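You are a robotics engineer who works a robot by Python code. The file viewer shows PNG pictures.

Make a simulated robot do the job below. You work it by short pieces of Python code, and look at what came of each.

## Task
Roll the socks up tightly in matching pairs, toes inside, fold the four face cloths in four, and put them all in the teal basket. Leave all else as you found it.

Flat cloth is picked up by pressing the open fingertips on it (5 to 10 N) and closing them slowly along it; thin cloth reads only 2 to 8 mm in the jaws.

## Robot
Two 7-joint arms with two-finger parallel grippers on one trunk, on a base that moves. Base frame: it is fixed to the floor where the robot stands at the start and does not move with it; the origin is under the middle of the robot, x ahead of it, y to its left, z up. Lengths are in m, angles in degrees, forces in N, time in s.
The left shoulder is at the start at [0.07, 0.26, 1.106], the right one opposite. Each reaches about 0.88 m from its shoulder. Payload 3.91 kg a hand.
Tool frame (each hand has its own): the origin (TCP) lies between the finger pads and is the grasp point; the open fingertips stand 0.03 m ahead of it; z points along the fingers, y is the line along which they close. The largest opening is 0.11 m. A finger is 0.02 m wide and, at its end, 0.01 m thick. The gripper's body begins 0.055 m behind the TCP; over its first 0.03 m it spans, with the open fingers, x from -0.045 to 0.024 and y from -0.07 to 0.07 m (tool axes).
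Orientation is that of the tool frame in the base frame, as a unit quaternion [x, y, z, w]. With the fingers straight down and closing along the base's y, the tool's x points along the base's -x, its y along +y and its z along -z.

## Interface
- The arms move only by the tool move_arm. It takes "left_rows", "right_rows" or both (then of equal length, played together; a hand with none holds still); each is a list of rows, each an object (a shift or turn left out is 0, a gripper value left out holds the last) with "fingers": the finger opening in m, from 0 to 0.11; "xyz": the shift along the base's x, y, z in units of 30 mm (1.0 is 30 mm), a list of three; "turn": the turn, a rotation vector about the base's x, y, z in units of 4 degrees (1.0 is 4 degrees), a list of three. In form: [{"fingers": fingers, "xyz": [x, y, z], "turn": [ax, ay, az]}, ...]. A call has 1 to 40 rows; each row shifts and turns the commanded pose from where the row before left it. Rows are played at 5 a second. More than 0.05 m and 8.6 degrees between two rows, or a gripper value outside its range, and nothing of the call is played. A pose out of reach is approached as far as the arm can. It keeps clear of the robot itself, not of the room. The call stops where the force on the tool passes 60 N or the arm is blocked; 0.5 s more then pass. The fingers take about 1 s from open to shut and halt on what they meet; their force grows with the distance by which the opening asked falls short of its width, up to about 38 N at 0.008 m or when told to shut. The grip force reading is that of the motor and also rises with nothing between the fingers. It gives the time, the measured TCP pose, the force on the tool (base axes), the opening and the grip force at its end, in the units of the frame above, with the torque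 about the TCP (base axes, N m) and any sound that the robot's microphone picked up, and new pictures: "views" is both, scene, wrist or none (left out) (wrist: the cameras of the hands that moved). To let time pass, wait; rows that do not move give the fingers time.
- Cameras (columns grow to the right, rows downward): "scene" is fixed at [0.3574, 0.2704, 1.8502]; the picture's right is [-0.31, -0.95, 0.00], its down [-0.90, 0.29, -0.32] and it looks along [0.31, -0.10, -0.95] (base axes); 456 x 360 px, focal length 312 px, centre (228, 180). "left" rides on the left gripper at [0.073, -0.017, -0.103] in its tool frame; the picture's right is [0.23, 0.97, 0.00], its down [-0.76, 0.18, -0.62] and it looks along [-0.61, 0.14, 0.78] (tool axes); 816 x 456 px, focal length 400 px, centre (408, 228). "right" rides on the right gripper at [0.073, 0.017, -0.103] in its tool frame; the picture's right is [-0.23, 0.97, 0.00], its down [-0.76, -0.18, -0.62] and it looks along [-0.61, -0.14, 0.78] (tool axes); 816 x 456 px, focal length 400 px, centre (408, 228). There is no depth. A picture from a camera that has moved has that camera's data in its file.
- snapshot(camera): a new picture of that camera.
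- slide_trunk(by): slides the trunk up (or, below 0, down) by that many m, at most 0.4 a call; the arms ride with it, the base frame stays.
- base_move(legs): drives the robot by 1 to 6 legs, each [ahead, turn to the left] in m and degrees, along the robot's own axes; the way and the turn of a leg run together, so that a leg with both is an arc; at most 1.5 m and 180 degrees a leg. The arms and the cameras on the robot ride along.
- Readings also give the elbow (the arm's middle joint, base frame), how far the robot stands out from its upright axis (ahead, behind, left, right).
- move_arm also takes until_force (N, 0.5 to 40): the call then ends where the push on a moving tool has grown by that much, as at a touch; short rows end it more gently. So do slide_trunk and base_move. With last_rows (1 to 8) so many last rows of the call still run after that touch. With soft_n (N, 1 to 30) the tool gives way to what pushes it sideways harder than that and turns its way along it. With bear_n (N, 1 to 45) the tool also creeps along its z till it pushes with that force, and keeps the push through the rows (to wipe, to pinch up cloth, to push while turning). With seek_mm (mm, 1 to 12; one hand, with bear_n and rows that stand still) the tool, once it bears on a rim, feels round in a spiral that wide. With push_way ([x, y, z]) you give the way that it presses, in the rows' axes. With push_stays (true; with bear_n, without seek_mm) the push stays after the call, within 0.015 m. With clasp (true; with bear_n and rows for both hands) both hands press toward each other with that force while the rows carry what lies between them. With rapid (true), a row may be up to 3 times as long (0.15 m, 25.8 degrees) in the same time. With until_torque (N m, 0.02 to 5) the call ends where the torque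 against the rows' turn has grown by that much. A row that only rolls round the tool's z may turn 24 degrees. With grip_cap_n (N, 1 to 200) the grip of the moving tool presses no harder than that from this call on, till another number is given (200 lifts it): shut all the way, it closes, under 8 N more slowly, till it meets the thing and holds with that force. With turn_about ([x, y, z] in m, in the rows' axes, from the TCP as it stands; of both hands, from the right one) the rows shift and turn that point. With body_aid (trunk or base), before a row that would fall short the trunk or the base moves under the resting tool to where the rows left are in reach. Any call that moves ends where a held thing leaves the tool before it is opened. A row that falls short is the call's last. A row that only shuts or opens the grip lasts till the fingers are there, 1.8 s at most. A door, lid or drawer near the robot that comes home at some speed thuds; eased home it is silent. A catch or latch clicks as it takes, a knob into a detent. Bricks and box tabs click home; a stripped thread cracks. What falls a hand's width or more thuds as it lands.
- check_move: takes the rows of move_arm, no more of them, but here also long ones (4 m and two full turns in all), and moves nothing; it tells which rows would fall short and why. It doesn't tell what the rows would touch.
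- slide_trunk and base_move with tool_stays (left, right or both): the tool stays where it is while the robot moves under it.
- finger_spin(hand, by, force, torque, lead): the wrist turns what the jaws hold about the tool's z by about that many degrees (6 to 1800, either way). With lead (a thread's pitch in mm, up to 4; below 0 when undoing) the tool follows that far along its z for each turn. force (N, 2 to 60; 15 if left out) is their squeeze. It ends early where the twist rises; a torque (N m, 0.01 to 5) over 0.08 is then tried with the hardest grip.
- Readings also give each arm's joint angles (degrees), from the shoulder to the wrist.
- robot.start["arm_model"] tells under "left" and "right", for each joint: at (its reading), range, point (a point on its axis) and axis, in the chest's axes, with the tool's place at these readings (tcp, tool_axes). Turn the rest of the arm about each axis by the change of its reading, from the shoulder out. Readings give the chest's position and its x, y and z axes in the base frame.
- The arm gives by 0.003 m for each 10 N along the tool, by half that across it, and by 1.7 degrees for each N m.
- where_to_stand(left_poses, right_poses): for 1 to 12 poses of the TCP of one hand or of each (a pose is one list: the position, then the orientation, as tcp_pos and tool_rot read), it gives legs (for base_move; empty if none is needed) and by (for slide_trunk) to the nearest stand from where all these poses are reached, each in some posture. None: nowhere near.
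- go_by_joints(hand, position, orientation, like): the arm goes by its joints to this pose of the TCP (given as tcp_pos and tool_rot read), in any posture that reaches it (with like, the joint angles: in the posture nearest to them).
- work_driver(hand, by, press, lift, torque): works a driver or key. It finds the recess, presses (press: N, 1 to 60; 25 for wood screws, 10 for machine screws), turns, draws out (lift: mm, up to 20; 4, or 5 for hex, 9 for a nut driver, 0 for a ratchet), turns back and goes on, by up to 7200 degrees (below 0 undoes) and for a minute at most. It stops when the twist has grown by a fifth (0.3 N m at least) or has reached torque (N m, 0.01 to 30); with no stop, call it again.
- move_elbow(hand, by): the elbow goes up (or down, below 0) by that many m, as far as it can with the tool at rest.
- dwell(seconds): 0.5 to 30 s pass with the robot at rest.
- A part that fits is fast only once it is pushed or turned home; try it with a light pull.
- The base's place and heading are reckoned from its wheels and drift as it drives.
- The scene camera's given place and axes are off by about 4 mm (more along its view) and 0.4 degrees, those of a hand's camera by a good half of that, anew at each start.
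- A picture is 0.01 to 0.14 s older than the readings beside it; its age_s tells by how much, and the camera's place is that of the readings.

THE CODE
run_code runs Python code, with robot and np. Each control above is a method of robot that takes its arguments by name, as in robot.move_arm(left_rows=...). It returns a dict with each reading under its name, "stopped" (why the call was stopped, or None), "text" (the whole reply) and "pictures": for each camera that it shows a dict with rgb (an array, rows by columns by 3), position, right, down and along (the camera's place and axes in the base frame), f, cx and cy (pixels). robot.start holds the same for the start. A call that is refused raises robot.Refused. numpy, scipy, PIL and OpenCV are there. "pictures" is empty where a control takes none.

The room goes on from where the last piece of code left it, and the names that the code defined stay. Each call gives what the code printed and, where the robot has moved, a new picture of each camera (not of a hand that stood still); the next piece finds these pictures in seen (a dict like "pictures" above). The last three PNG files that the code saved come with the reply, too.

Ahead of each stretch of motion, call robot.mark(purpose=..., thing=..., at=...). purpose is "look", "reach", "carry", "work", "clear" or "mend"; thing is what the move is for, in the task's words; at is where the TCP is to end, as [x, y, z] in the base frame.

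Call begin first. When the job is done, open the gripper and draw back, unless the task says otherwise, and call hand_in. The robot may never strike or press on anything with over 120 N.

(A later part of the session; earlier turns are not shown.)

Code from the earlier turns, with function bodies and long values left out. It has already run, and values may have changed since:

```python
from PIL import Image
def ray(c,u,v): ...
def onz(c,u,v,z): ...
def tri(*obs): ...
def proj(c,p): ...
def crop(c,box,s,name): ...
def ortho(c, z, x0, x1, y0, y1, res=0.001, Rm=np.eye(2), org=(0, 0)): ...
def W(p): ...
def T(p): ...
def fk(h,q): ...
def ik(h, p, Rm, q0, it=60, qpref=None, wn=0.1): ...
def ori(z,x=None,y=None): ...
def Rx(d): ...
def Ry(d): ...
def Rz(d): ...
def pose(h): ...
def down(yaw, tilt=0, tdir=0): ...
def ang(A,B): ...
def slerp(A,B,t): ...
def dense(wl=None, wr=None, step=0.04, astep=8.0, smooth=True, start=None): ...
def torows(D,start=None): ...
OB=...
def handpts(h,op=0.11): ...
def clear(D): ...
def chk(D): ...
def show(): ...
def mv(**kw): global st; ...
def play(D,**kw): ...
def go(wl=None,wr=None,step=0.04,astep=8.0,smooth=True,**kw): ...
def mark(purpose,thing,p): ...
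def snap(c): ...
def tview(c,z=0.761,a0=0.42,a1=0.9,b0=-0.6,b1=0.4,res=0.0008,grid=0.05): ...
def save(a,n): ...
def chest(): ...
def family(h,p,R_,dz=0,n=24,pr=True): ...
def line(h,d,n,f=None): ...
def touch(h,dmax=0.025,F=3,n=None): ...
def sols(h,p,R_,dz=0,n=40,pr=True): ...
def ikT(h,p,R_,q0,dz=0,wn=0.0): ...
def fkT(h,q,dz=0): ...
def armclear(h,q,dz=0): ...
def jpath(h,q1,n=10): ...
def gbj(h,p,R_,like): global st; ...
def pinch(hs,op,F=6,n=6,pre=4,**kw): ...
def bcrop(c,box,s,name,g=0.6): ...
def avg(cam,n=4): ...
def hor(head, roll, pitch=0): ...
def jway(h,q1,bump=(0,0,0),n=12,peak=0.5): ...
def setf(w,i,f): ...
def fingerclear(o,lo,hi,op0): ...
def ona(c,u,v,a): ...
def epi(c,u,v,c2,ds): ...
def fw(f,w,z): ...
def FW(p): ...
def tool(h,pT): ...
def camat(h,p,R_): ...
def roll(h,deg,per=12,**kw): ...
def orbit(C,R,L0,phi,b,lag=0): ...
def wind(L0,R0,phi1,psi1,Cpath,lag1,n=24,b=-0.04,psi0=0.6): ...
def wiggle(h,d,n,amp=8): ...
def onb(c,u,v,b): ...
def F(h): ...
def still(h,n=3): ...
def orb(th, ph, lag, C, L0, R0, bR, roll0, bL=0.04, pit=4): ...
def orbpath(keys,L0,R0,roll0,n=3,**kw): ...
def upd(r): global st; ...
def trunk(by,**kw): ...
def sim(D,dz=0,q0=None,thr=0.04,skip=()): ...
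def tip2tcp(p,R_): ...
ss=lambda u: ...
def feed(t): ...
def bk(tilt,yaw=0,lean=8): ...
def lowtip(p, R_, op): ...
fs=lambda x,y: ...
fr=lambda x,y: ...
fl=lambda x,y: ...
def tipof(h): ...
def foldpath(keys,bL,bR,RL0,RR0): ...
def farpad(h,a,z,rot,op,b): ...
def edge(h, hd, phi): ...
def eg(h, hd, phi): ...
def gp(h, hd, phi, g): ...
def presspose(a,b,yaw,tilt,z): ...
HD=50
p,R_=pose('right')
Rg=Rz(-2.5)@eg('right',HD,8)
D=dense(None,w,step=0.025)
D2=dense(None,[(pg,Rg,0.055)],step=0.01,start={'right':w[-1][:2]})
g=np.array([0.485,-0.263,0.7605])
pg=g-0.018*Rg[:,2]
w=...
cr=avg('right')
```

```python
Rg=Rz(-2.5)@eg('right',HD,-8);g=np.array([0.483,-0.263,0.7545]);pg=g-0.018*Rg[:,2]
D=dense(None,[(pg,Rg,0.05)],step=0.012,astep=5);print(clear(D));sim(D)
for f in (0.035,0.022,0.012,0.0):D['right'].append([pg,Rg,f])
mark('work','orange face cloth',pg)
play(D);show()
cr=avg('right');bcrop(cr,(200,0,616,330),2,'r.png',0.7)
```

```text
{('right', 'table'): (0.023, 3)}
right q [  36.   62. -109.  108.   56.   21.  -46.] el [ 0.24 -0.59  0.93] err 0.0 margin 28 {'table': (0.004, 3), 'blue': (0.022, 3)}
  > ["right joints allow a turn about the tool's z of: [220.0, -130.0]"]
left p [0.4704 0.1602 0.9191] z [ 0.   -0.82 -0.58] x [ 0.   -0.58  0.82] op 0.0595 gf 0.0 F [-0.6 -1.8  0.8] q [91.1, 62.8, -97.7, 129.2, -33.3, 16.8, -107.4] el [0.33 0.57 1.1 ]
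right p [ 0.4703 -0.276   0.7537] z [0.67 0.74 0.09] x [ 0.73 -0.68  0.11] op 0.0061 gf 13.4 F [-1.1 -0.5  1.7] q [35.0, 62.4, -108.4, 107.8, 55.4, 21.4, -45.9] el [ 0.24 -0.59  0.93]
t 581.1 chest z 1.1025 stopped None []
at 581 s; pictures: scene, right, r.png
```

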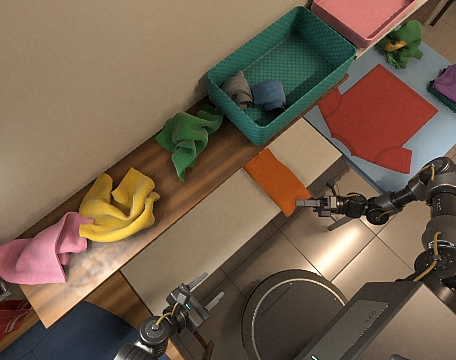

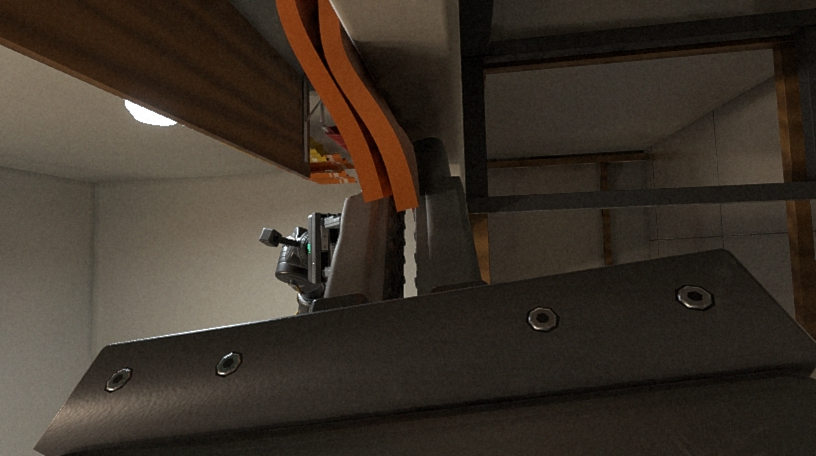

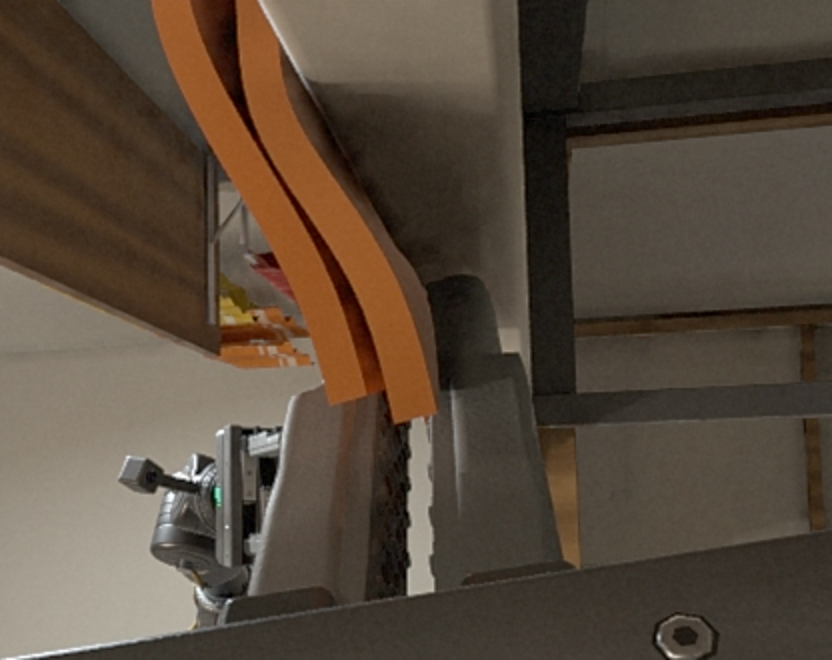

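```python
B=-0.263
w=[gp('right',HD,ph,(a,B,z))+(0.0,) for ph,a,z in [(5,0.478,0.775),(30,0.47,0.84),(55,0.458,0.925),(72,0.445,0.985)]]
D=dense(None,w,step=0.022,astep=6);print(clear(D));sim(D)
mark('work','orange face cloth',w[-1][0])
play(D);show()
cs=avg('scene');bcrop(cs,(230,130,400,260),5,'s.png',0.8)
```

```text
{('right', 'table'): (0.025, 0)}
right q [ 95.  82. -81. 138. -46.  23.  64.] el [ 0.21 -0.64  1.12] err 0.0 margin 4 {'table': (0.007, 0), 'blue': (0.036, 0)}
  > ["right joints allow a turn about the tool's z of: [100.0, -230.0]"]
left p [0.4708 0.1603 0.9189] z [ 0.   -0.81 -0.58] x [ 0.   -0.58  0.81] op 0.0595 gf 0.1 F [-0.5 -2.   0.6] q [91.2, 62.8, -97.7, 129.3, -33.4, 16.9, -107.3] el [0.33 0.57 1.1 ]
right p [ 0.4424 -0.2767  0.9956] z [ 0.2   0.76 -0.61] x [ 0.24 -0.65 -0.73] op 0.0048 gf 38.3 F [ 0.2 -0.7 -1. ] q [96.8, 82.0, -82.3, 137.9, -45.7, 23.0, 63.5] el [ 0.21 -0.64  1.12]
t 584.4 chest z 1.1019 stopped None []
at 585 s; pictures: scene, right, s.png
```

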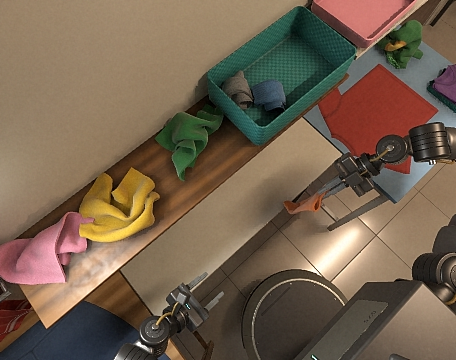

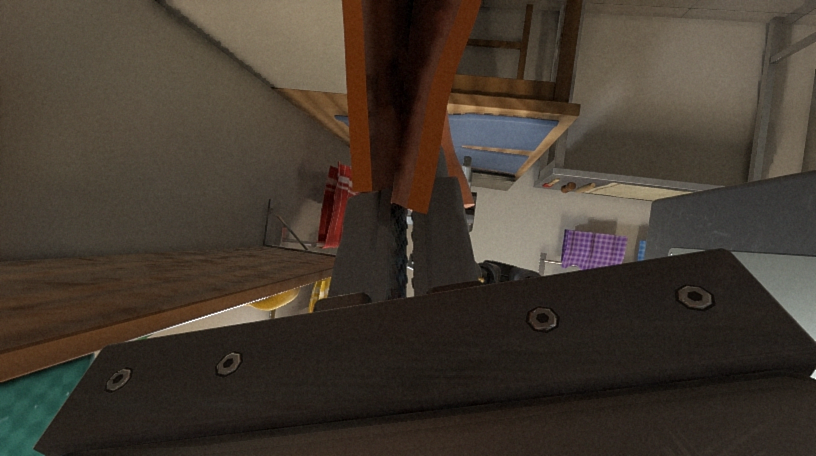

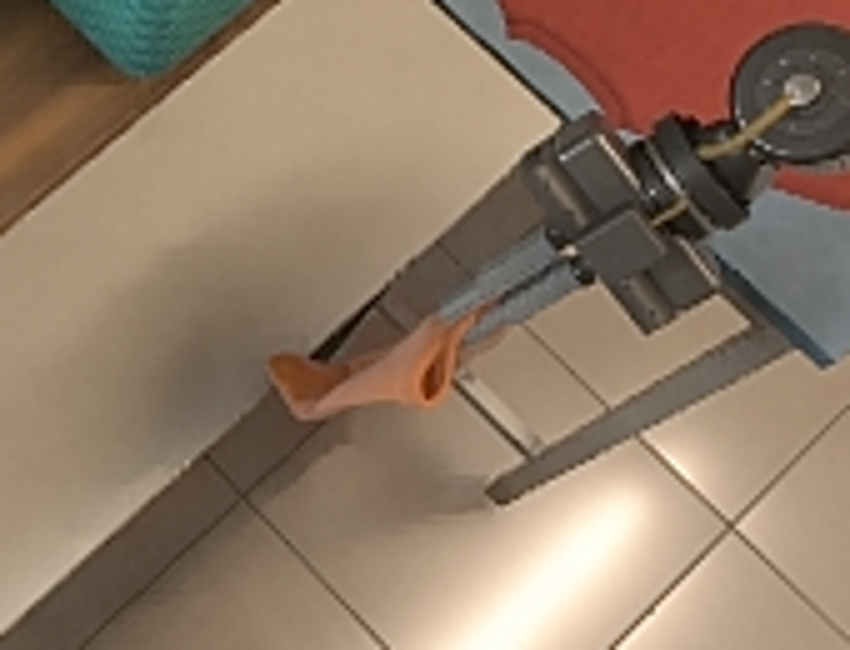

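```python
for uv in [(284,202),(290.5,214),(298,204),(316,211),(330,195)]:
    print(uv,[T(onz(cs,*uv,z)).round(3) for z in (0.76,0.80,0.99)])
bcrop(cs,(270,180,340,230),14,'s.png',0.9)
```

```text
(284, 202) [array([ 0.519, -0.235,  0.76 ]), array([ 0.515, -0.223,  0.8  ]), array([ 0.501, -0.163,  0.99 ])]
(290.5, 214) [array([ 0.472, -0.222,  0.76 ]), array([ 0.471, -0.21 ,  0.8  ]), array([ 0.464, -0.153,  0.99 ])]
(298, 204) [array([ 0.48 , -0.268,  0.76 ]), array([ 0.478, -0.254,  0.8  ]), array([ 0.471, -0.189,  0.99 ])]
(316, 211) [array([ 0.42 , -0.298,  0.76 ]), array([ 0.42 , -0.283,  0.8  ]), array([ 0.423, -0.213,  0.99 ])]
(330, 195) [array([ 0.427, -0.379,  0.76 ]), array([ 0.427, -0.361,  0.8  ]), array([ 0.429, -0.277,  0.99 ])]
at 585 s; pictures: s.png
```

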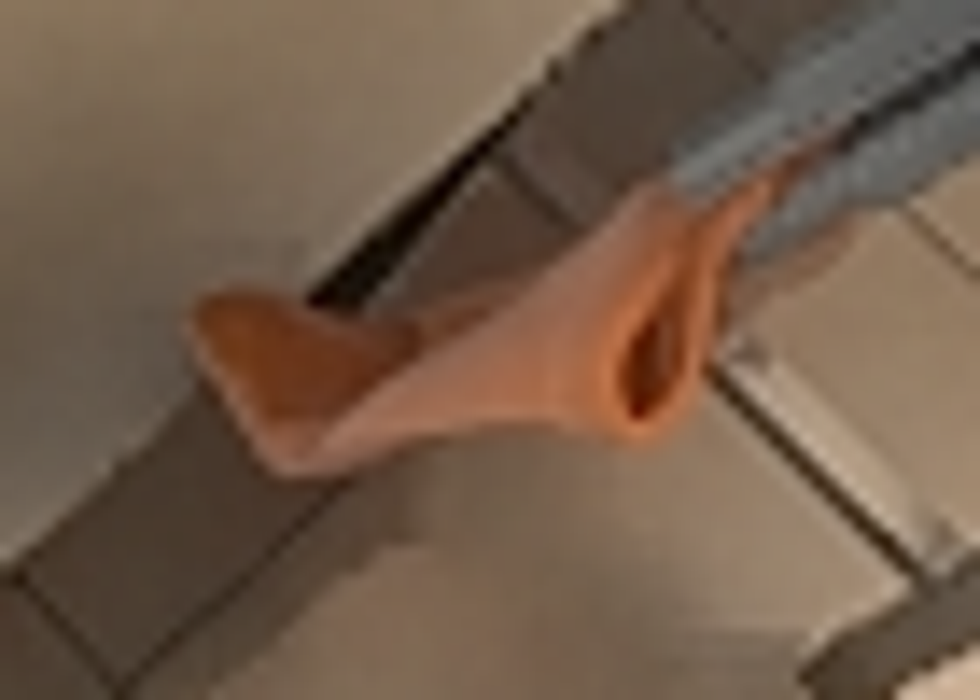

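```python
w=[gp('right',HD,85,(0.42,B,1.0))]
D=dense(None,w,step=0.012,astep=5);print(clear(D));sim(D)
play(D);show()
cs=avg('scene');bcrop(cs,(270,180,340,230),14,'s.png',0.9)
```

```text
{}
right q [100.  81. -80. 137. -50.  33.  76.] el [ 0.22 -0.64  1.12] err 0.0 margin 6 {}
  > ["right joints allow a turn about the tool's z of: [90.0, -240.0]"]
left p [0.4707 0.1602 0.919 ] z [ 0.   -0.81 -0.58] x [ 0.   -0.58  0.81] op 0.0595 gf 0.0 F [-0.5 -1.7  0.7] q [91.2, 62.8, -97.7, 129.3, -33.4, 16.9, -107.3] el [0.33 0.57 1.1 ]
right p [ 0.4195 -0.2772  1.0115] z [ 0.05  0.77 -0.64] x [ 0.07 -0.64 -0.76] op 0.0048 gf 38.2 F [ 0.1 -0.9 -0.6] q [99.5, 80.6, -79.8, 136.7, -50.7, 33.8, 75.2] el [ 0.22 -0.64  1.12]
t 587.0 chest z 1.1019 stopped None []
at 587 s; pictures: scene, right, s.png
```

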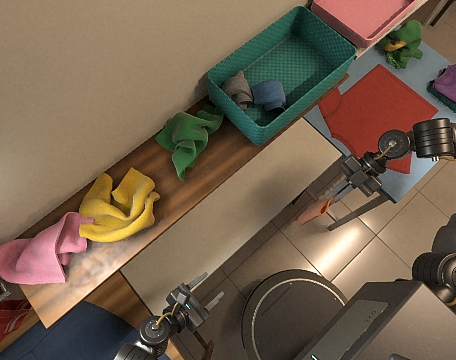

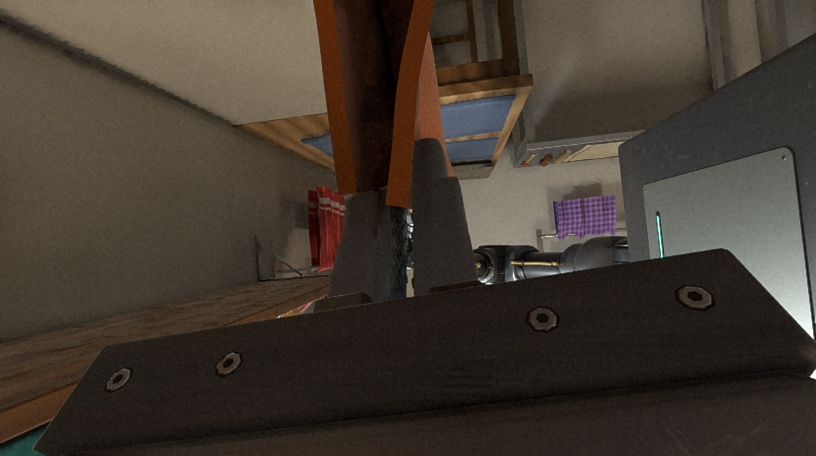

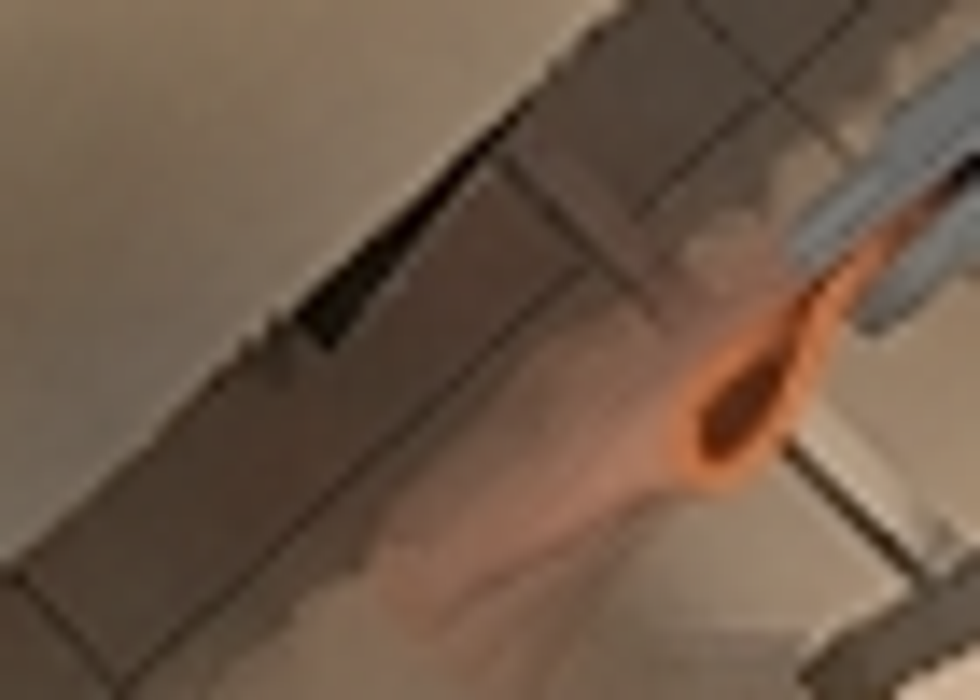

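```python
cs=avg('scene');bcrop(cs,(270,180,340,230),14,'s0.png',0.9)
w=[gp('right',HD,ph,(a,B,z)) for ph,a,z in [(85,0.47,0.92),(85,0.53,0.865),(80,0.60,0.845),(76,0.645,0.84)]]
D=dense(None,w,step=0.016,astep=6);print(clear(D));sim(D)
mark('work','orange face cloth',w[-1][0])
play(D);show()
cs=avg('scene');Image.fromarray(tview(cs,0.767,0.42,0.76,-0.45,0.0,0.0005,0.05)).save('a.png')
```

```text
{}
right q [ 83.  55. -93.  90. -40.  29.  38.] el [ 0.37 -0.56  1.07] err 0.0 margin 8 {}
  > ["right joints allow a turn about the tool's z of: [140.0, -230.0]"]
left p [0.471  0.1602 0.9189] z [-0.   -0.81 -0.58] x [ 0.   -0.58  0.81] op 0.0595 gf 0.0 F [-1.  -1.8  0.5] q [90.9, 62.8, -97.8, 129.2, -33.2, 16.7, -107.7] el [0.33 0.57 1.1 ]
right p [ 0.6421 -0.276   0.8512] z [ 0.15  0.77 -0.62] x [ 0.18 -0.64 -0.75] op 0.0048 gf 38.0 F [-0.1 -0.7 -0.3] q [81.5, 54.8, -92.2, 89.9, -40.5, 29.2, 37.7] el [ 0.37 -0.56  1.07]
t 594.7 chest z 1.1044 stopped None []
at 595 s; pictures: scene, right, s0.png, a.png
```

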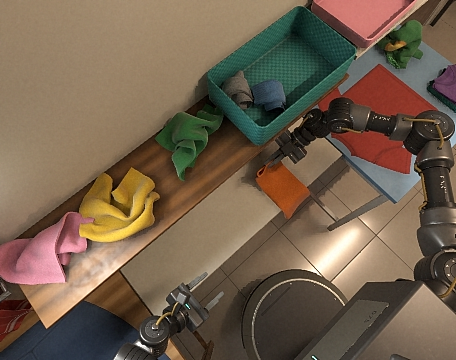

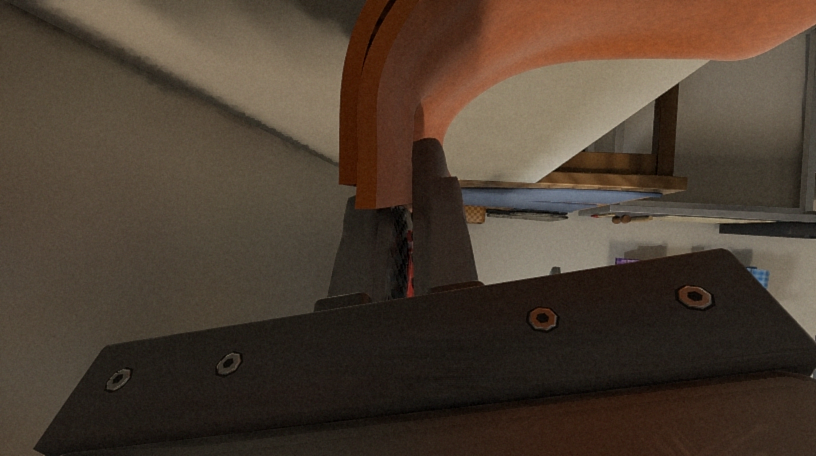

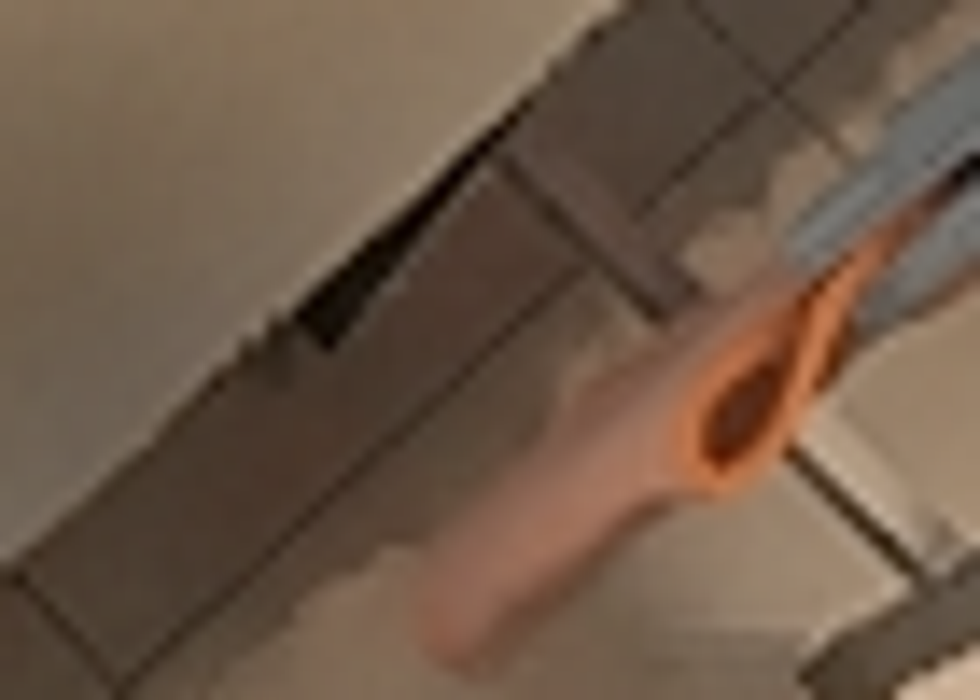

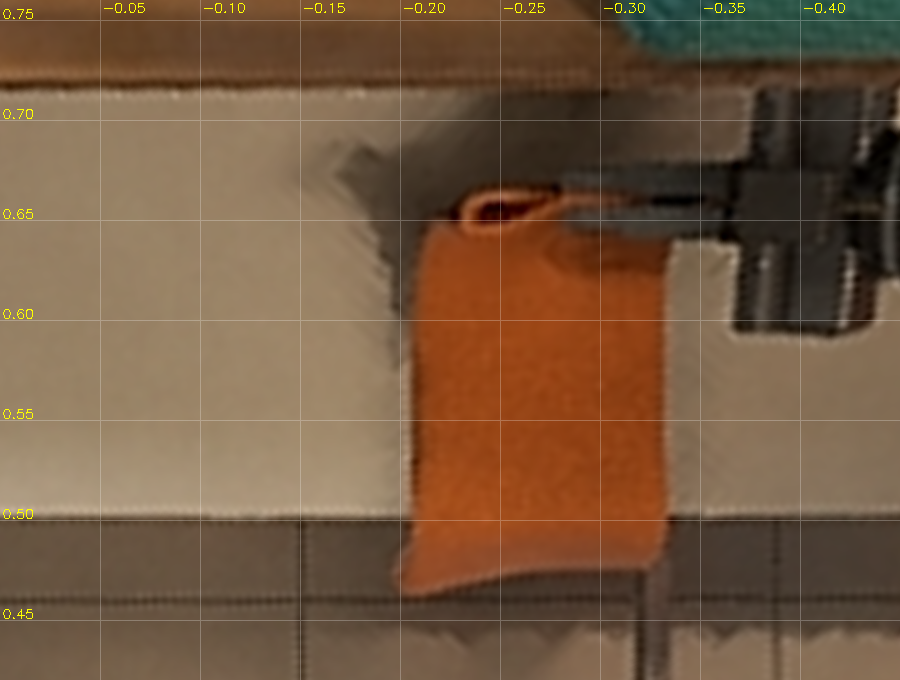

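```python
w=[gp('right',HD,ph,(a,B,z)) for ph,a,z in [(76,0.666,0.84),(80,0.655,0.856),(85,0.62,0.872),(72,0.575,0.87),(50,0.53,0.843),(30,0.503,0.805)]]
D=dense(None,w,step=0.014,astep=6);print(clear(D));sim(D)
mark('work','orange face cloth',w[-1][0])
play(D);show()
cs=avg('scene');Image.fromarray(tview(cs,0.767,0.42,0.76,-0.45,0.0,0.0005,0.05)).save('a.png')
```

```text
{('right', 'shelf'): (0.024, 5), ('right', 'table'): (0.026, 16)}
right q [ 52.  76. -98. 125.  11.   2. -10.] el [ 0.22 -0.63  1.03] err 0.0 margin 19 {'shelf': (0.024, 4), 'table': (0.026, 16)}
  > ["right joints allow a turn about the tool's z of: [180.0, -160.0]"]
left p [0.4708 0.16   0.9191] z [-0.   -0.81 -0.58] x [ 0.   -0.58  0.81] op 0.0595 gf 0.0 F [-1.  -1.8  0.8] q [91.0, 62.8, -97.8, 129.2, -33.3, 16.8, -107.5] el [0.33 0.57 1.1 ]
right p [ 0.4928 -0.2772  0.8108] z [ 0.56  0.76 -0.32] x [ 0.66 -0.64 -0.38] op 0.0048 gf 38.1 F [ 0.4 -0.8 -0.8] q [52.2, 76.6, -97.5, 125.1, 11.0, 2.2, -10.2] el [ 0.22 -0.63  1.03]
t 599.0 chest z 1.1032 stopped None []
at 599 s; pictures: scene, right, a.png
```

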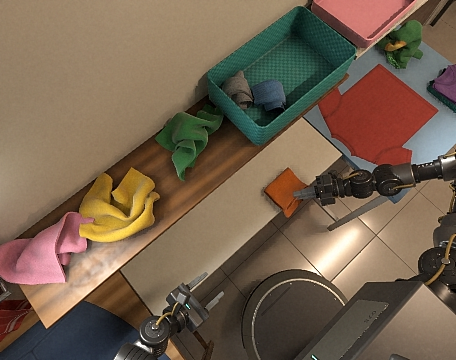

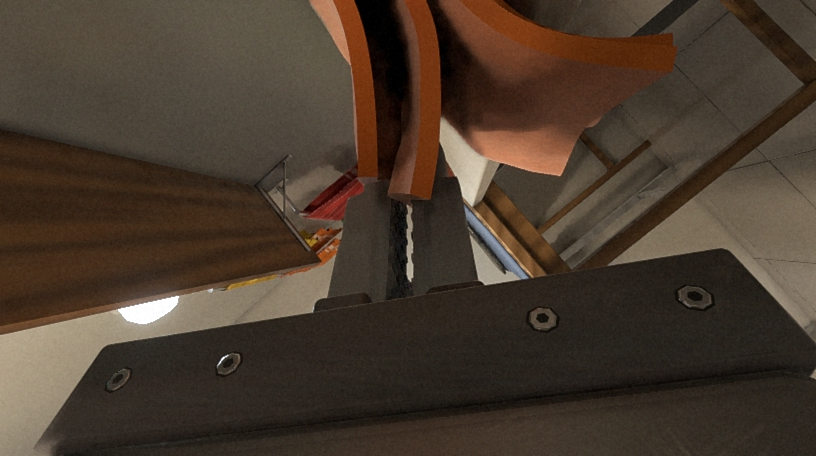

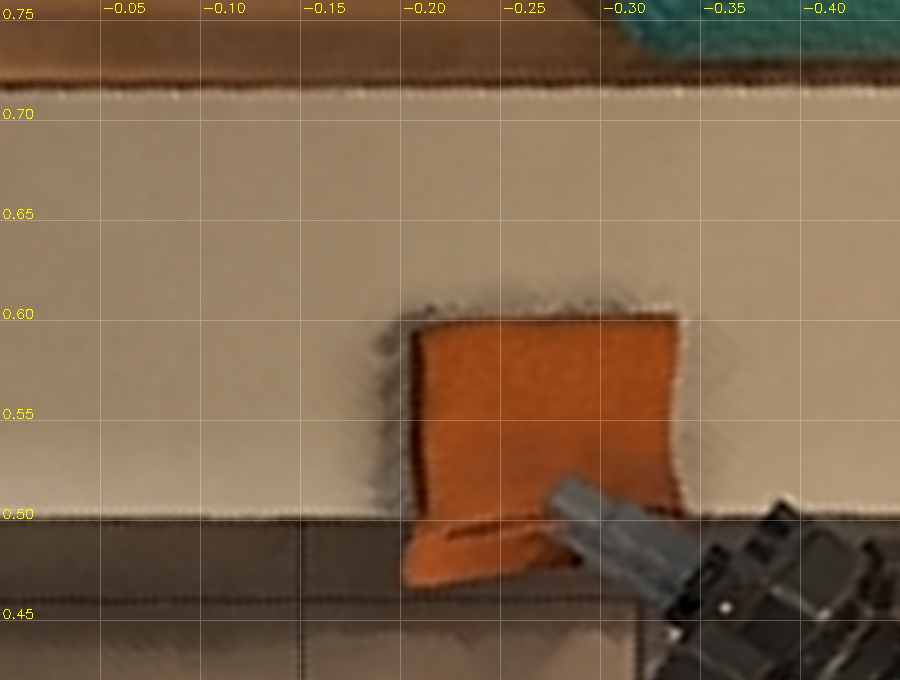

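```python
cr=avg('right')
for uv,b in [((674,45),-0.325),((600,48),-0.325),((530,35),-0.325),((480,3),-0.325),((560,175),-0.207),((500,163),-0.207),((585,128),-0.24),((368,178),-0.322),((420,200),-0.322)]:print(uv,onb(cr,*uv,b).round(4))
cl=avg('left');bcrop(cl,(100,0,500,120),2.5,'l.png',0.8)
```

```text
(674, 45) [ 0.4769 -0.325   0.7512]
(600, 48) [ 0.4853 -0.325   0.7607]
(530, 35) [ 0.496  -0.325   0.7682]
(480, 3) [ 0.5073 -0.325   0.7709]
(560, 175) [ 0.4679 -0.207   0.7507]
(500, 163) [ 0.4905 -0.207   0.7677]
(585, 128) [ 0.4768 -0.24    0.7404]
(368, 178) [ 0.4967 -0.322   0.81  ]
(420, 200) [ 0.486  -0.322   0.8047]
at 599 s; pictures: l.png
```

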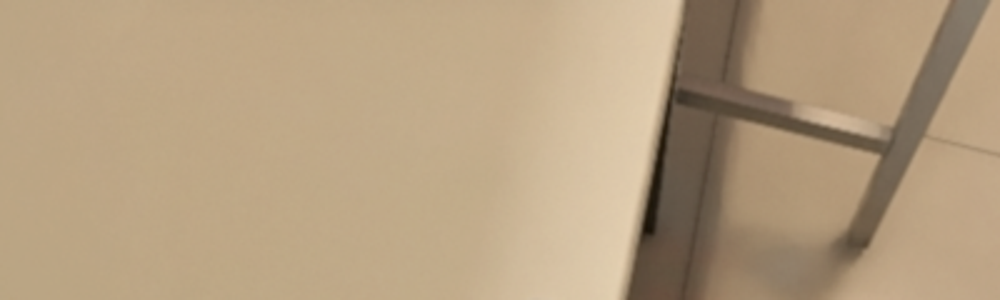

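```python
w=[gp('right',HD,14,(0.491,B,0.787)),gp('right',HD,-2,(0.482,B,0.775))]
D=dense(None,w,step=0.012,astep=6);print(clear(D));sim(D)
play(D)
mv(right_rows=[{'fingers':0.013},{'fingers':0.013}])
p,R_=pose('right');Rk=eg('right',0,-10);gk=np.array([0.4825,-0.266,0.756]);pk=gk-0.018*Rk[:,2]
w=[(p-0.03*R_[:,2],R_,0.013),(p-0.05*R_[:,2]+[-0.005,0.01,-0.005],slerp(R_,Rk,0.25),0.065),(pk-0.05*Rk[:,2],Rk,0.065)]
D=dense(None,w,step=0.015,astep=7);chk(D);sim(D)
mark('reach','orange face cloth',pk)
play(D);show()
cs=avg('scene');Image.fromarray(tview(cs,0.772,0.42,0.70,-0.45,-0.1,0.0005,0.05)).save('a.png')
```

```text
{('right', 'table'): (0.018, 3)}
right q [  35.   68. -102.  114.   44.   19.  -43.] el [ 0.22 -0.61  0.96] err 0.0 margin 20 {'table': (0.012, 4), 'blue': (0.038, 5)}
  > ["right joints allow a turn about the tool's z of: [210.0, -130.0]"]
  > ["right joints allow a turn about the tool's z of: [210.0, -130.0]"]
rows 10 clear {('right', 'table'): (0.029, 0)} | every row is in reach
right q [ -3.  38. -80. 117.  84.   8. -78.] el [ 0.12 -0.48  0.79] err 0.0 margin 0 {'table': (0.019, 0), 'blue': (-0.02, 8)}
  > ["right joints allow a turn about the tool's z of: [250.0, -90.0]"]
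left p [0.4708 0.1603 0.9188] z [ 0.   -0.81 -0.58] x [ 0.   -0.58  0.81] op 0.0595 gf 0.1 F [-0.7 -2.   0.6] q [91.1, 62.8, -97.7, 129.2, -33.3, 16.8, -107.4] el [0.33 0.57 1.1 ]
right p [ 0.4154 -0.2658  0.7447] z [0.99 0.   0.17] x [ 0. -1. -0.] op 0.0646 gf 0.0 F [ 0.9  0.5 -1. ] q [-4.0, 38.2, -78.9, 116.8, 82.9, 8.6, -78.1] el [ 0.11 -0.48  0.79]
t 604.5 chest z 1.1024 stopped None []
at 605 s; pictures: scene, right, a.png
```

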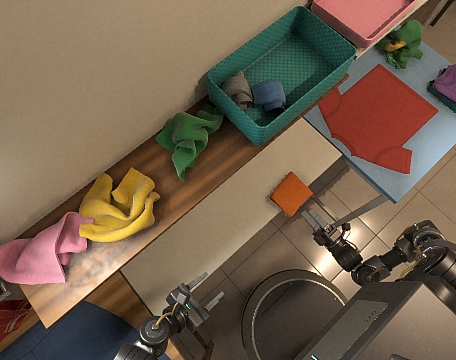

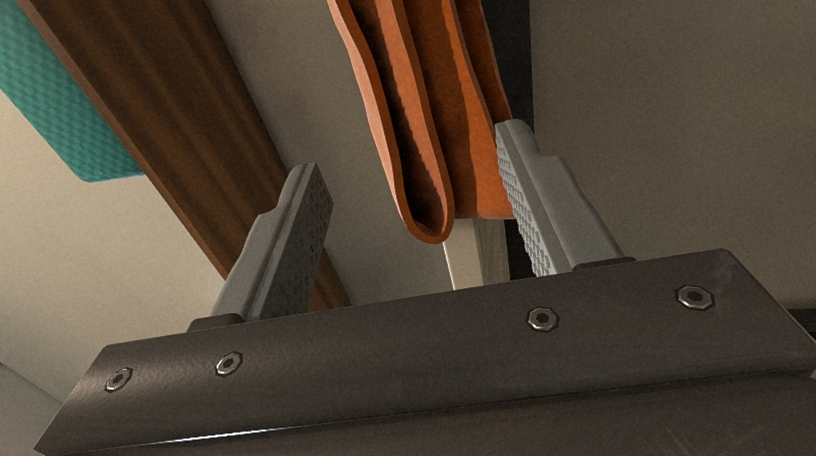

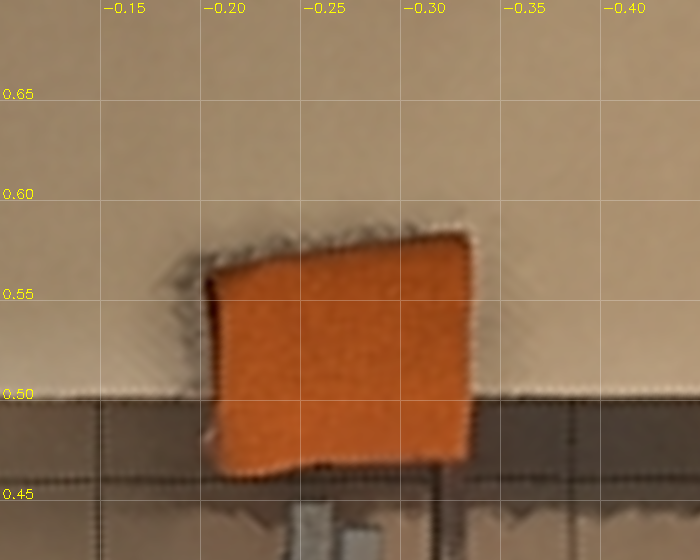

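```python
cr=avg('right');bcrop(cr,(300,0,600,300),3,'r.png',0.7)
for uv in [(432,243),(375,130),(418,110),(460,50),(497,140),(478,0),(510,115),(505,219),(455,219)]:
    print(uv,[ona(cr,*uv,a).round(3) for a in (0.468,0.482,0.50)])
print([T(onz(cs,*uv,0.758)).round(3) for uv in [(395,203),(330,146),(456,110)]])
```

```text
(432, 243) [array([ 0.468, -0.205,  0.756]), array([ 0.482, -0.193,  0.761]), array([ 0.5  , -0.177,  0.766])]
(375, 130) [array([ 0.468, -0.271,  0.768]), array([ 0.482, -0.265,  0.774]), array([ 0.5  , -0.257,  0.78 ])]
(418, 110) [array([ 0.468, -0.277,  0.748]), array([ 0.482, -0.271,  0.751]), array([ 0.5  , -0.264,  0.756])]
(460, 50) [array([ 0.468, -0.297,  0.728]), array([ 0.482, -0.293,  0.73 ]), array([ 0.5  , -0.288,  0.732])]
(497, 140) [array([ 0.468, -0.259,  0.718]), array([ 0.482, -0.252,  0.719]), array([ 0.5  , -0.242,  0.72 ])]
(478, 0) [array([ 0.468, -0.311,  0.72 ]), array([ 0.482, -0.309,  0.721]), array([ 0.5  , -0.305,  0.722])]
(510, 115) [array([ 0.468, -0.269,  0.712]), array([ 0.482, -0.263,  0.713]), array([ 0.5  , -0.254,  0.713])]
(505, 219) [array([ 0.468, -0.217,  0.718]), array([ 0.482, -0.206,  0.719]), array([ 0.5  , -0.192,  0.72 ])]
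(455, 219) [array([ 0.468, -0.22 ,  0.742]), array([ 0.482, -0.209,  0.745]), array([ 0.5  , -0.194,  0.749])]
[array([ 0.252, -0.534,  0.758]), array([ 0.56 , -0.524,  0.758]), array([ 0.335, -1.02 ,  0.758])]
at 605 s; pictures: r.png
```

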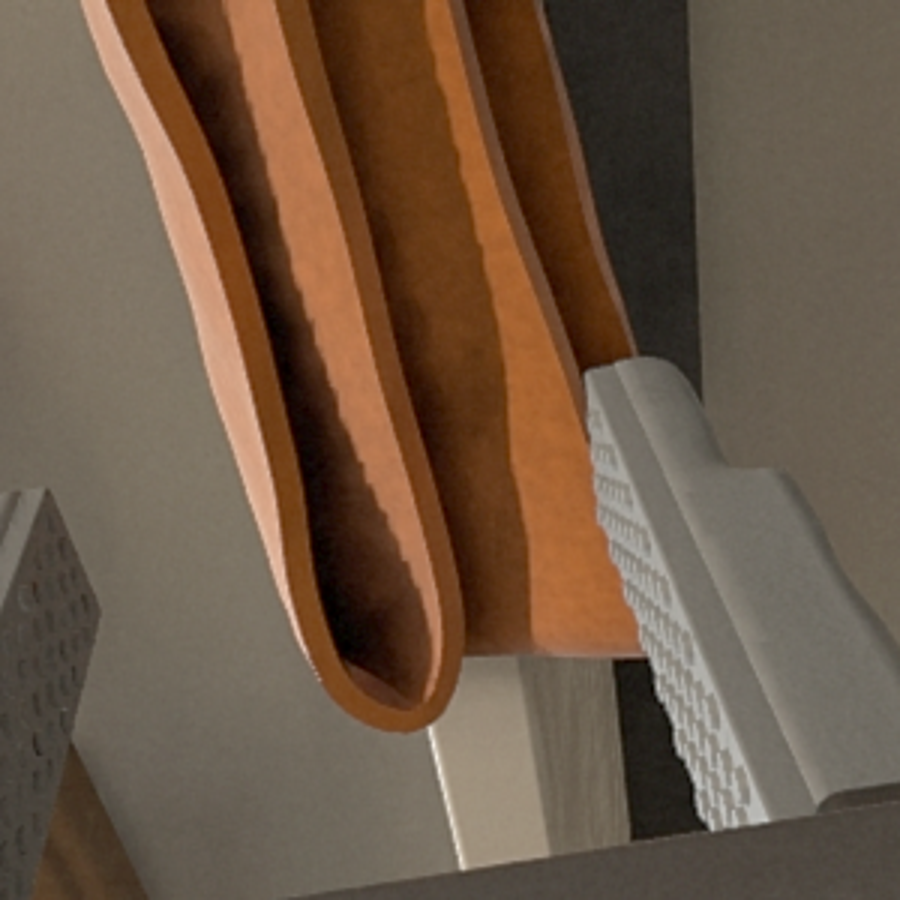

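```python
OB['blue']=([0.24,-1.5,0.7],[0.86,-0.53,0.758])
Rg=eg('right',HD,-12);g=np.array([0.466,-0.266,0.757]);pg=g-0.018*Rg[:,2]
D=dense(None,[(pg-0.035*Rg[:,2],Rg,0.04)],step=0.015,astep=7);print(clear(D));sim(D)
```

```text
{('right', 'blue'): (0.016, 7)}
right q [ 15.  67. -86. 106.  48.  34. -50.] el [ 0.18 -0.61  0.93] err 0.0 margin 5 {'blue': (-0.005, 7)}
at 605 s; pictures: none, as the robot has not moved
```

```python
for hd,ph in [(40,0),(44,0),(40,-5)]:
    Rg=eg('right',hd,ph);pg=g-0.018*Rg[:,2]
    w=[(pg-0.025*Rg[:,2],Rg,0.04),(pg,Rg,0.04)]+[gp('right',hd,ph_,(a,B,z)) for ph_,a,z in [(15,0.475,0.79),(45,0.53,0.84),(72,0.60,0.86),(72,0.68,0.84),(80,0.665,0.856),(85,0.63,0.872),(72,0.585,0.87),(50,0.54,0.843),(30,0.51,0.805)]]
    D=dense(None,w,step=0.015,astep=7);print(hd,ph,clear(D));sim(D)
```

```text
40 0 {('right', 'shelf'): (-0.003, 29), ('right', 'bFront'): (0.014, 29)}
right q [ 35.  75. -77. 131.   8. -14. -12.] el [ 0.21 -0.63  1.  ] err 0.0 margin 6 {'blue': (0.027, 4), 'table': (0.018, 8), 'shelf': (-0.003, 29), 'bFront': (0.014, 29)}
44 0 {('right', 'shelf'): (0.006, 30), ('right', 'bFront'): (0.023, 30)}
right q [ 36.  76. -77. 128.   6.  -7. -11.] el [ 0.21 -0.63  1.01] err 0.0 margin 6 {'blue': (0.025, 5), 'table': (0.019, 8), 'shelf': (0.006, 30), 'bFront': (0.023, 30)}
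40 -5 {('right', 'shelf'): (-0.003, 29), ('right', 'bFront'): (0.014, 29)}
right q [ 35.  75. -78. 131.   8. -14. -12.] el [ 0.21 -0.63  1.01] err 0.0 margin 6 {'blue': (0.018, 5), 'table': (0.018, 8), 'shelf': (-0.003, 29), 'bFront': (0.014, 29)}
at 605 s; pictures: none, as the robot has not moved
```

```python
hd=44;Rg=eg('right',hd,-3);pg=g-0.018*Rg[:,2]
mark('mend','orange face cloth',pg)
go(None,[(pg-0.03*Rg[:,2],Rg,0.036)],step=0.015,astep=7.5);show()
cr=avg('right');bcrop(cr,(250,0,600,300),2.6,'r.png',0.7)
```

```text
> ["right joints allow a turn about the tool's z of: [220.0, -120.0]"]
left p [0.4708 0.1602 0.9189] z [-0.   -0.81 -0.58] x [ 0.   -0.58  0.81] op 0.0595 gf 0.1 F [-0.6 -2.   0.9] q [91.1, 62.8, -97.7, 129.2, -33.3, 16.8, -107.4] el [0.33 0.57 1.1 ]
right p [ 0.4319 -0.3003  0.7538] z [0.72 0.69 0.04] x [ 0.69 -0.72  0.04] op 0.0357 gf 0.2 F [ 0.8 -0.2 -1. ] q [6.2, 67.9, -75.9, 114.1, 42.8, 22.9, -49.5] el [ 0.16 -0.61  0.93]
t 606.2 chest z 1.1027 stopped None []
at 606 s; pictures: scene, right, r.png
```

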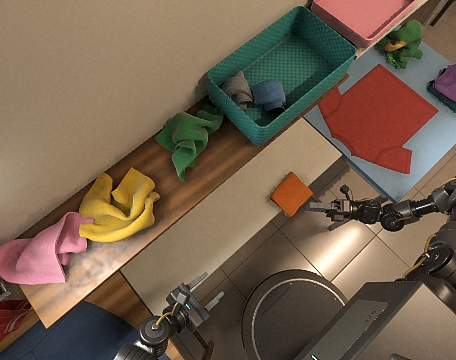

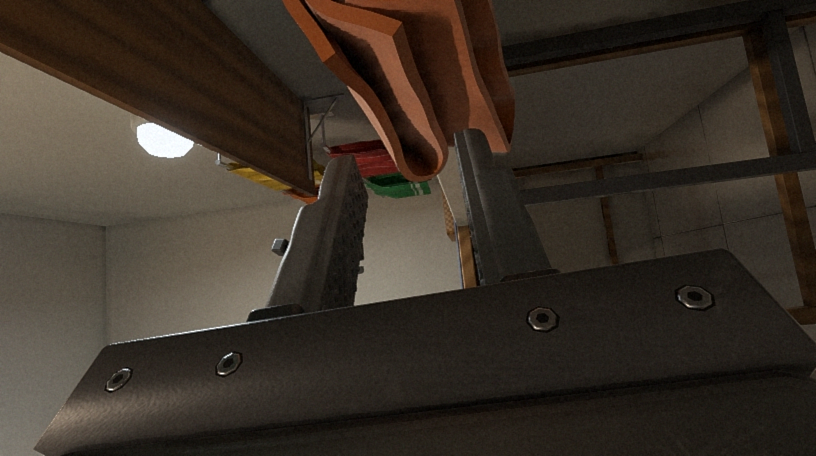

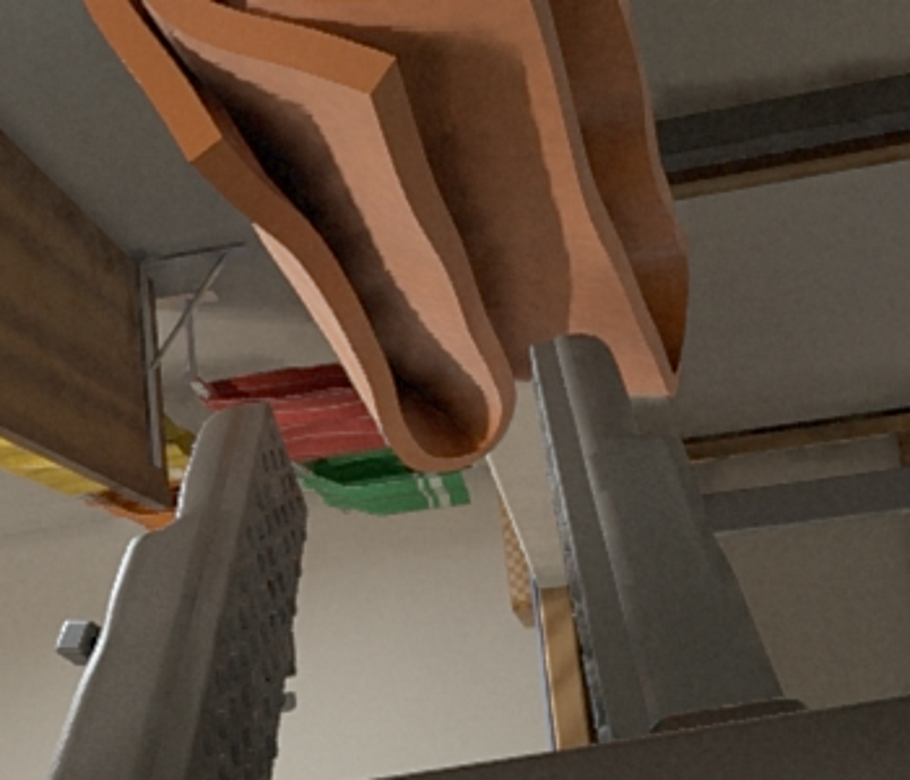

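```python
for uv,b in [((327,57),-0.325),((398,27),-0.325),((368,92),-0.266),((418,92),-0.266),((478,80),-0.266),((506,80),-0.266),((425,180),-0.205),((510,152),-0.205)]:print(uv,onb(cr,*uv,b).round(4))
```

```text
(327, 57) [ 0.4728 -0.325   0.769 ]
(398, 27) [ 0.4774 -0.325   0.7483]
(368, 92) [ 0.491  -0.266   0.7718]
(418, 92) [ 0.487  -0.266   0.7504]
(478, 80) [ 0.4876 -0.266   0.7253]
(506, 80) [ 0.4855 -0.266   0.7142]
(425, 180) [ 0.4646 -0.205   0.7577]
(510, 152) [ 0.4735 -0.205   0.7094]
at 606 s; pictures: none, as the robot has not moved
```

```python
g=np.array([0.468,-0.266,0.760]);pg=g-0.018*Rg[:,2]
go(None,[(pg,Rg,0.036)],step=0.01)
mv(right_rows=[{'fingers':0.0},{}]);show()
cr=avg('right');bcrop(cr,(250,0,600,300),2.6,'r.png',0.7)
```

```text
> ["right joints allow a turn about the tool's z of: [220.0, -120.0]"]
  > ["right joints allow a turn about the tool's z of: [220.0, -120.0]"]
left p [0.4707 0.1602 0.919 ] z [ 0.   -0.81 -0.58] x [ 0.   -0.58  0.81] op 0.0595 gf 0.0 F [-0.6 -2.2  0.6] q [91.1, 62.8, -97.7, 129.2, -33.3, 16.8, -107.4] el [0.33 0.57 1.1 ]
right p [ 0.4549 -0.278   0.7607] z [0.72 0.7  0.04] x [ 0.69 -0.72  0.04] op 0.0054 gf 37.8 F [ 0.4 -0.5 -0.9] q [9.6, 65.6, -74.8, 115.4, 38.8, 18.1, -50.4] el [ 0.17 -0.6   0.92]
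t 608.5 chest z 1.1027 stopped None []
at 609 s; pictures: scene, right, r.png
```

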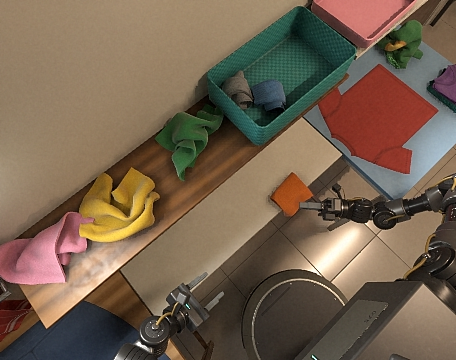

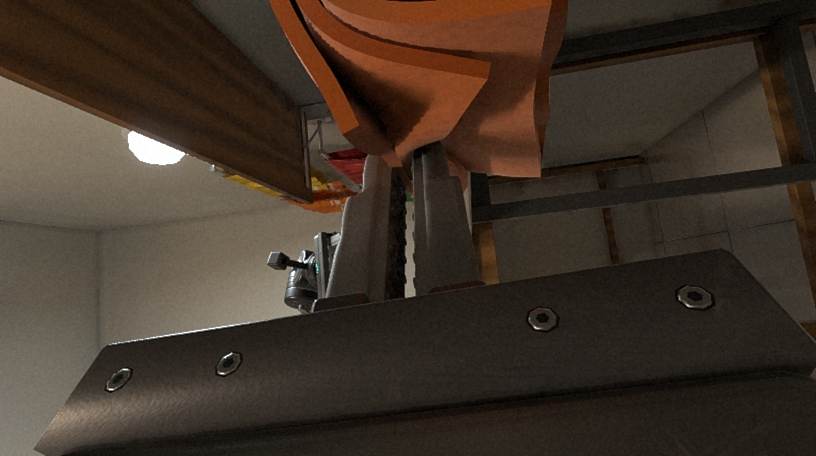

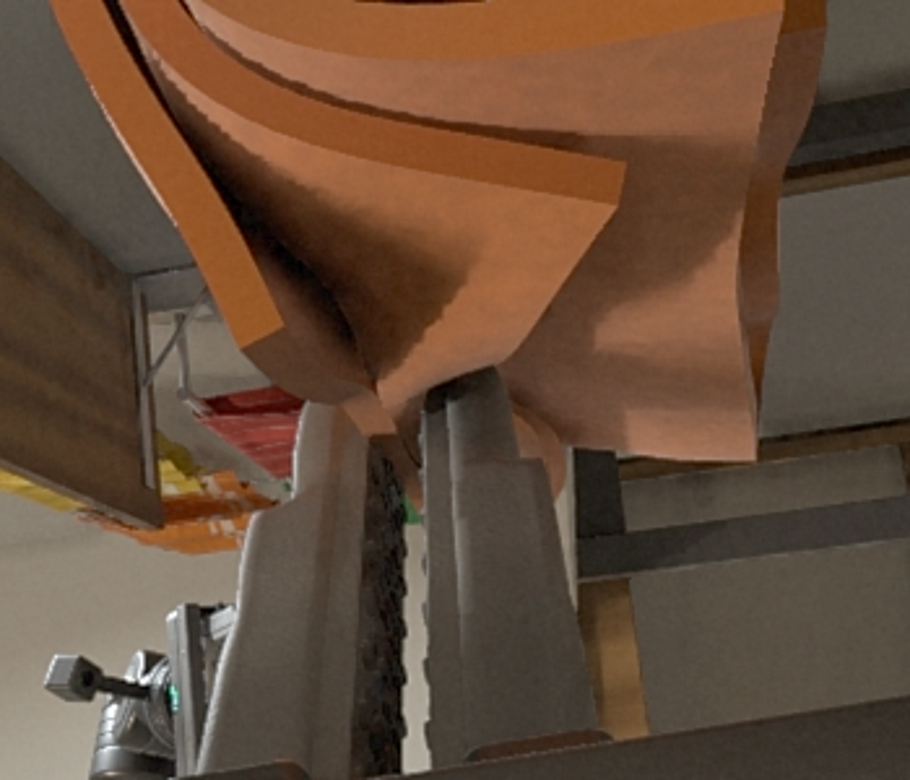

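```python
B=-0.266
w=[gp('right',hd,ph_,(a,B,z)) for ph_,a,z in [(15,0.478,0.795),(42,0.525,0.848),(62,0.585,0.865),(60,0.64,0.85),(60,0.69,0.832)]]
D=dense(None,w,step=0.016,astep=7);print(clear(D));sim(D)
mark('mend','orange face cloth',w[-1][0])
play(D);show()
cs=avg('scene');Image.fromarray(tview(cs,0.767,0.42,0.76,-0.45,0.0,0.0005,0.05)).save('a.png')
```

```text
{}
right q [ 65.  52. -66.  88. -50.  12.  20.] el [ 0.37 -0.55  1.01] err 0.0 margin 13 {'table': (0.018, 0)}
  > ["right joints allow a turn about the tool's z of: [160.0, -210.0]"]
left p [0.4708 0.1602 0.919 ] z [ 0.   -0.81 -0.58] x [ 0.   -0.58  0.81] op 0.0595 gf 0.1 F [-0.5 -2.   0.6] q [91.2, 62.8, -97.7, 129.3, -33.4, 16.8, -107.3] el [0.33 0.57 1.1 ]
right p [ 0.6836 -0.2786  0.8429] z [ 0.35  0.69 -0.63] x [ 0.34 -0.72 -0.6 ] op 0.0048 gf 38.1 F [-0.  -0.8 -0.1] q [65.6, 51.9, -65.8, 88.3, -50.1, 11.8, 20.1] el [ 0.37 -0.55  1.01]
t 612.8 chest z 1.1021 stopped None []
at 613 s; pictures: scene, right, a.png
```

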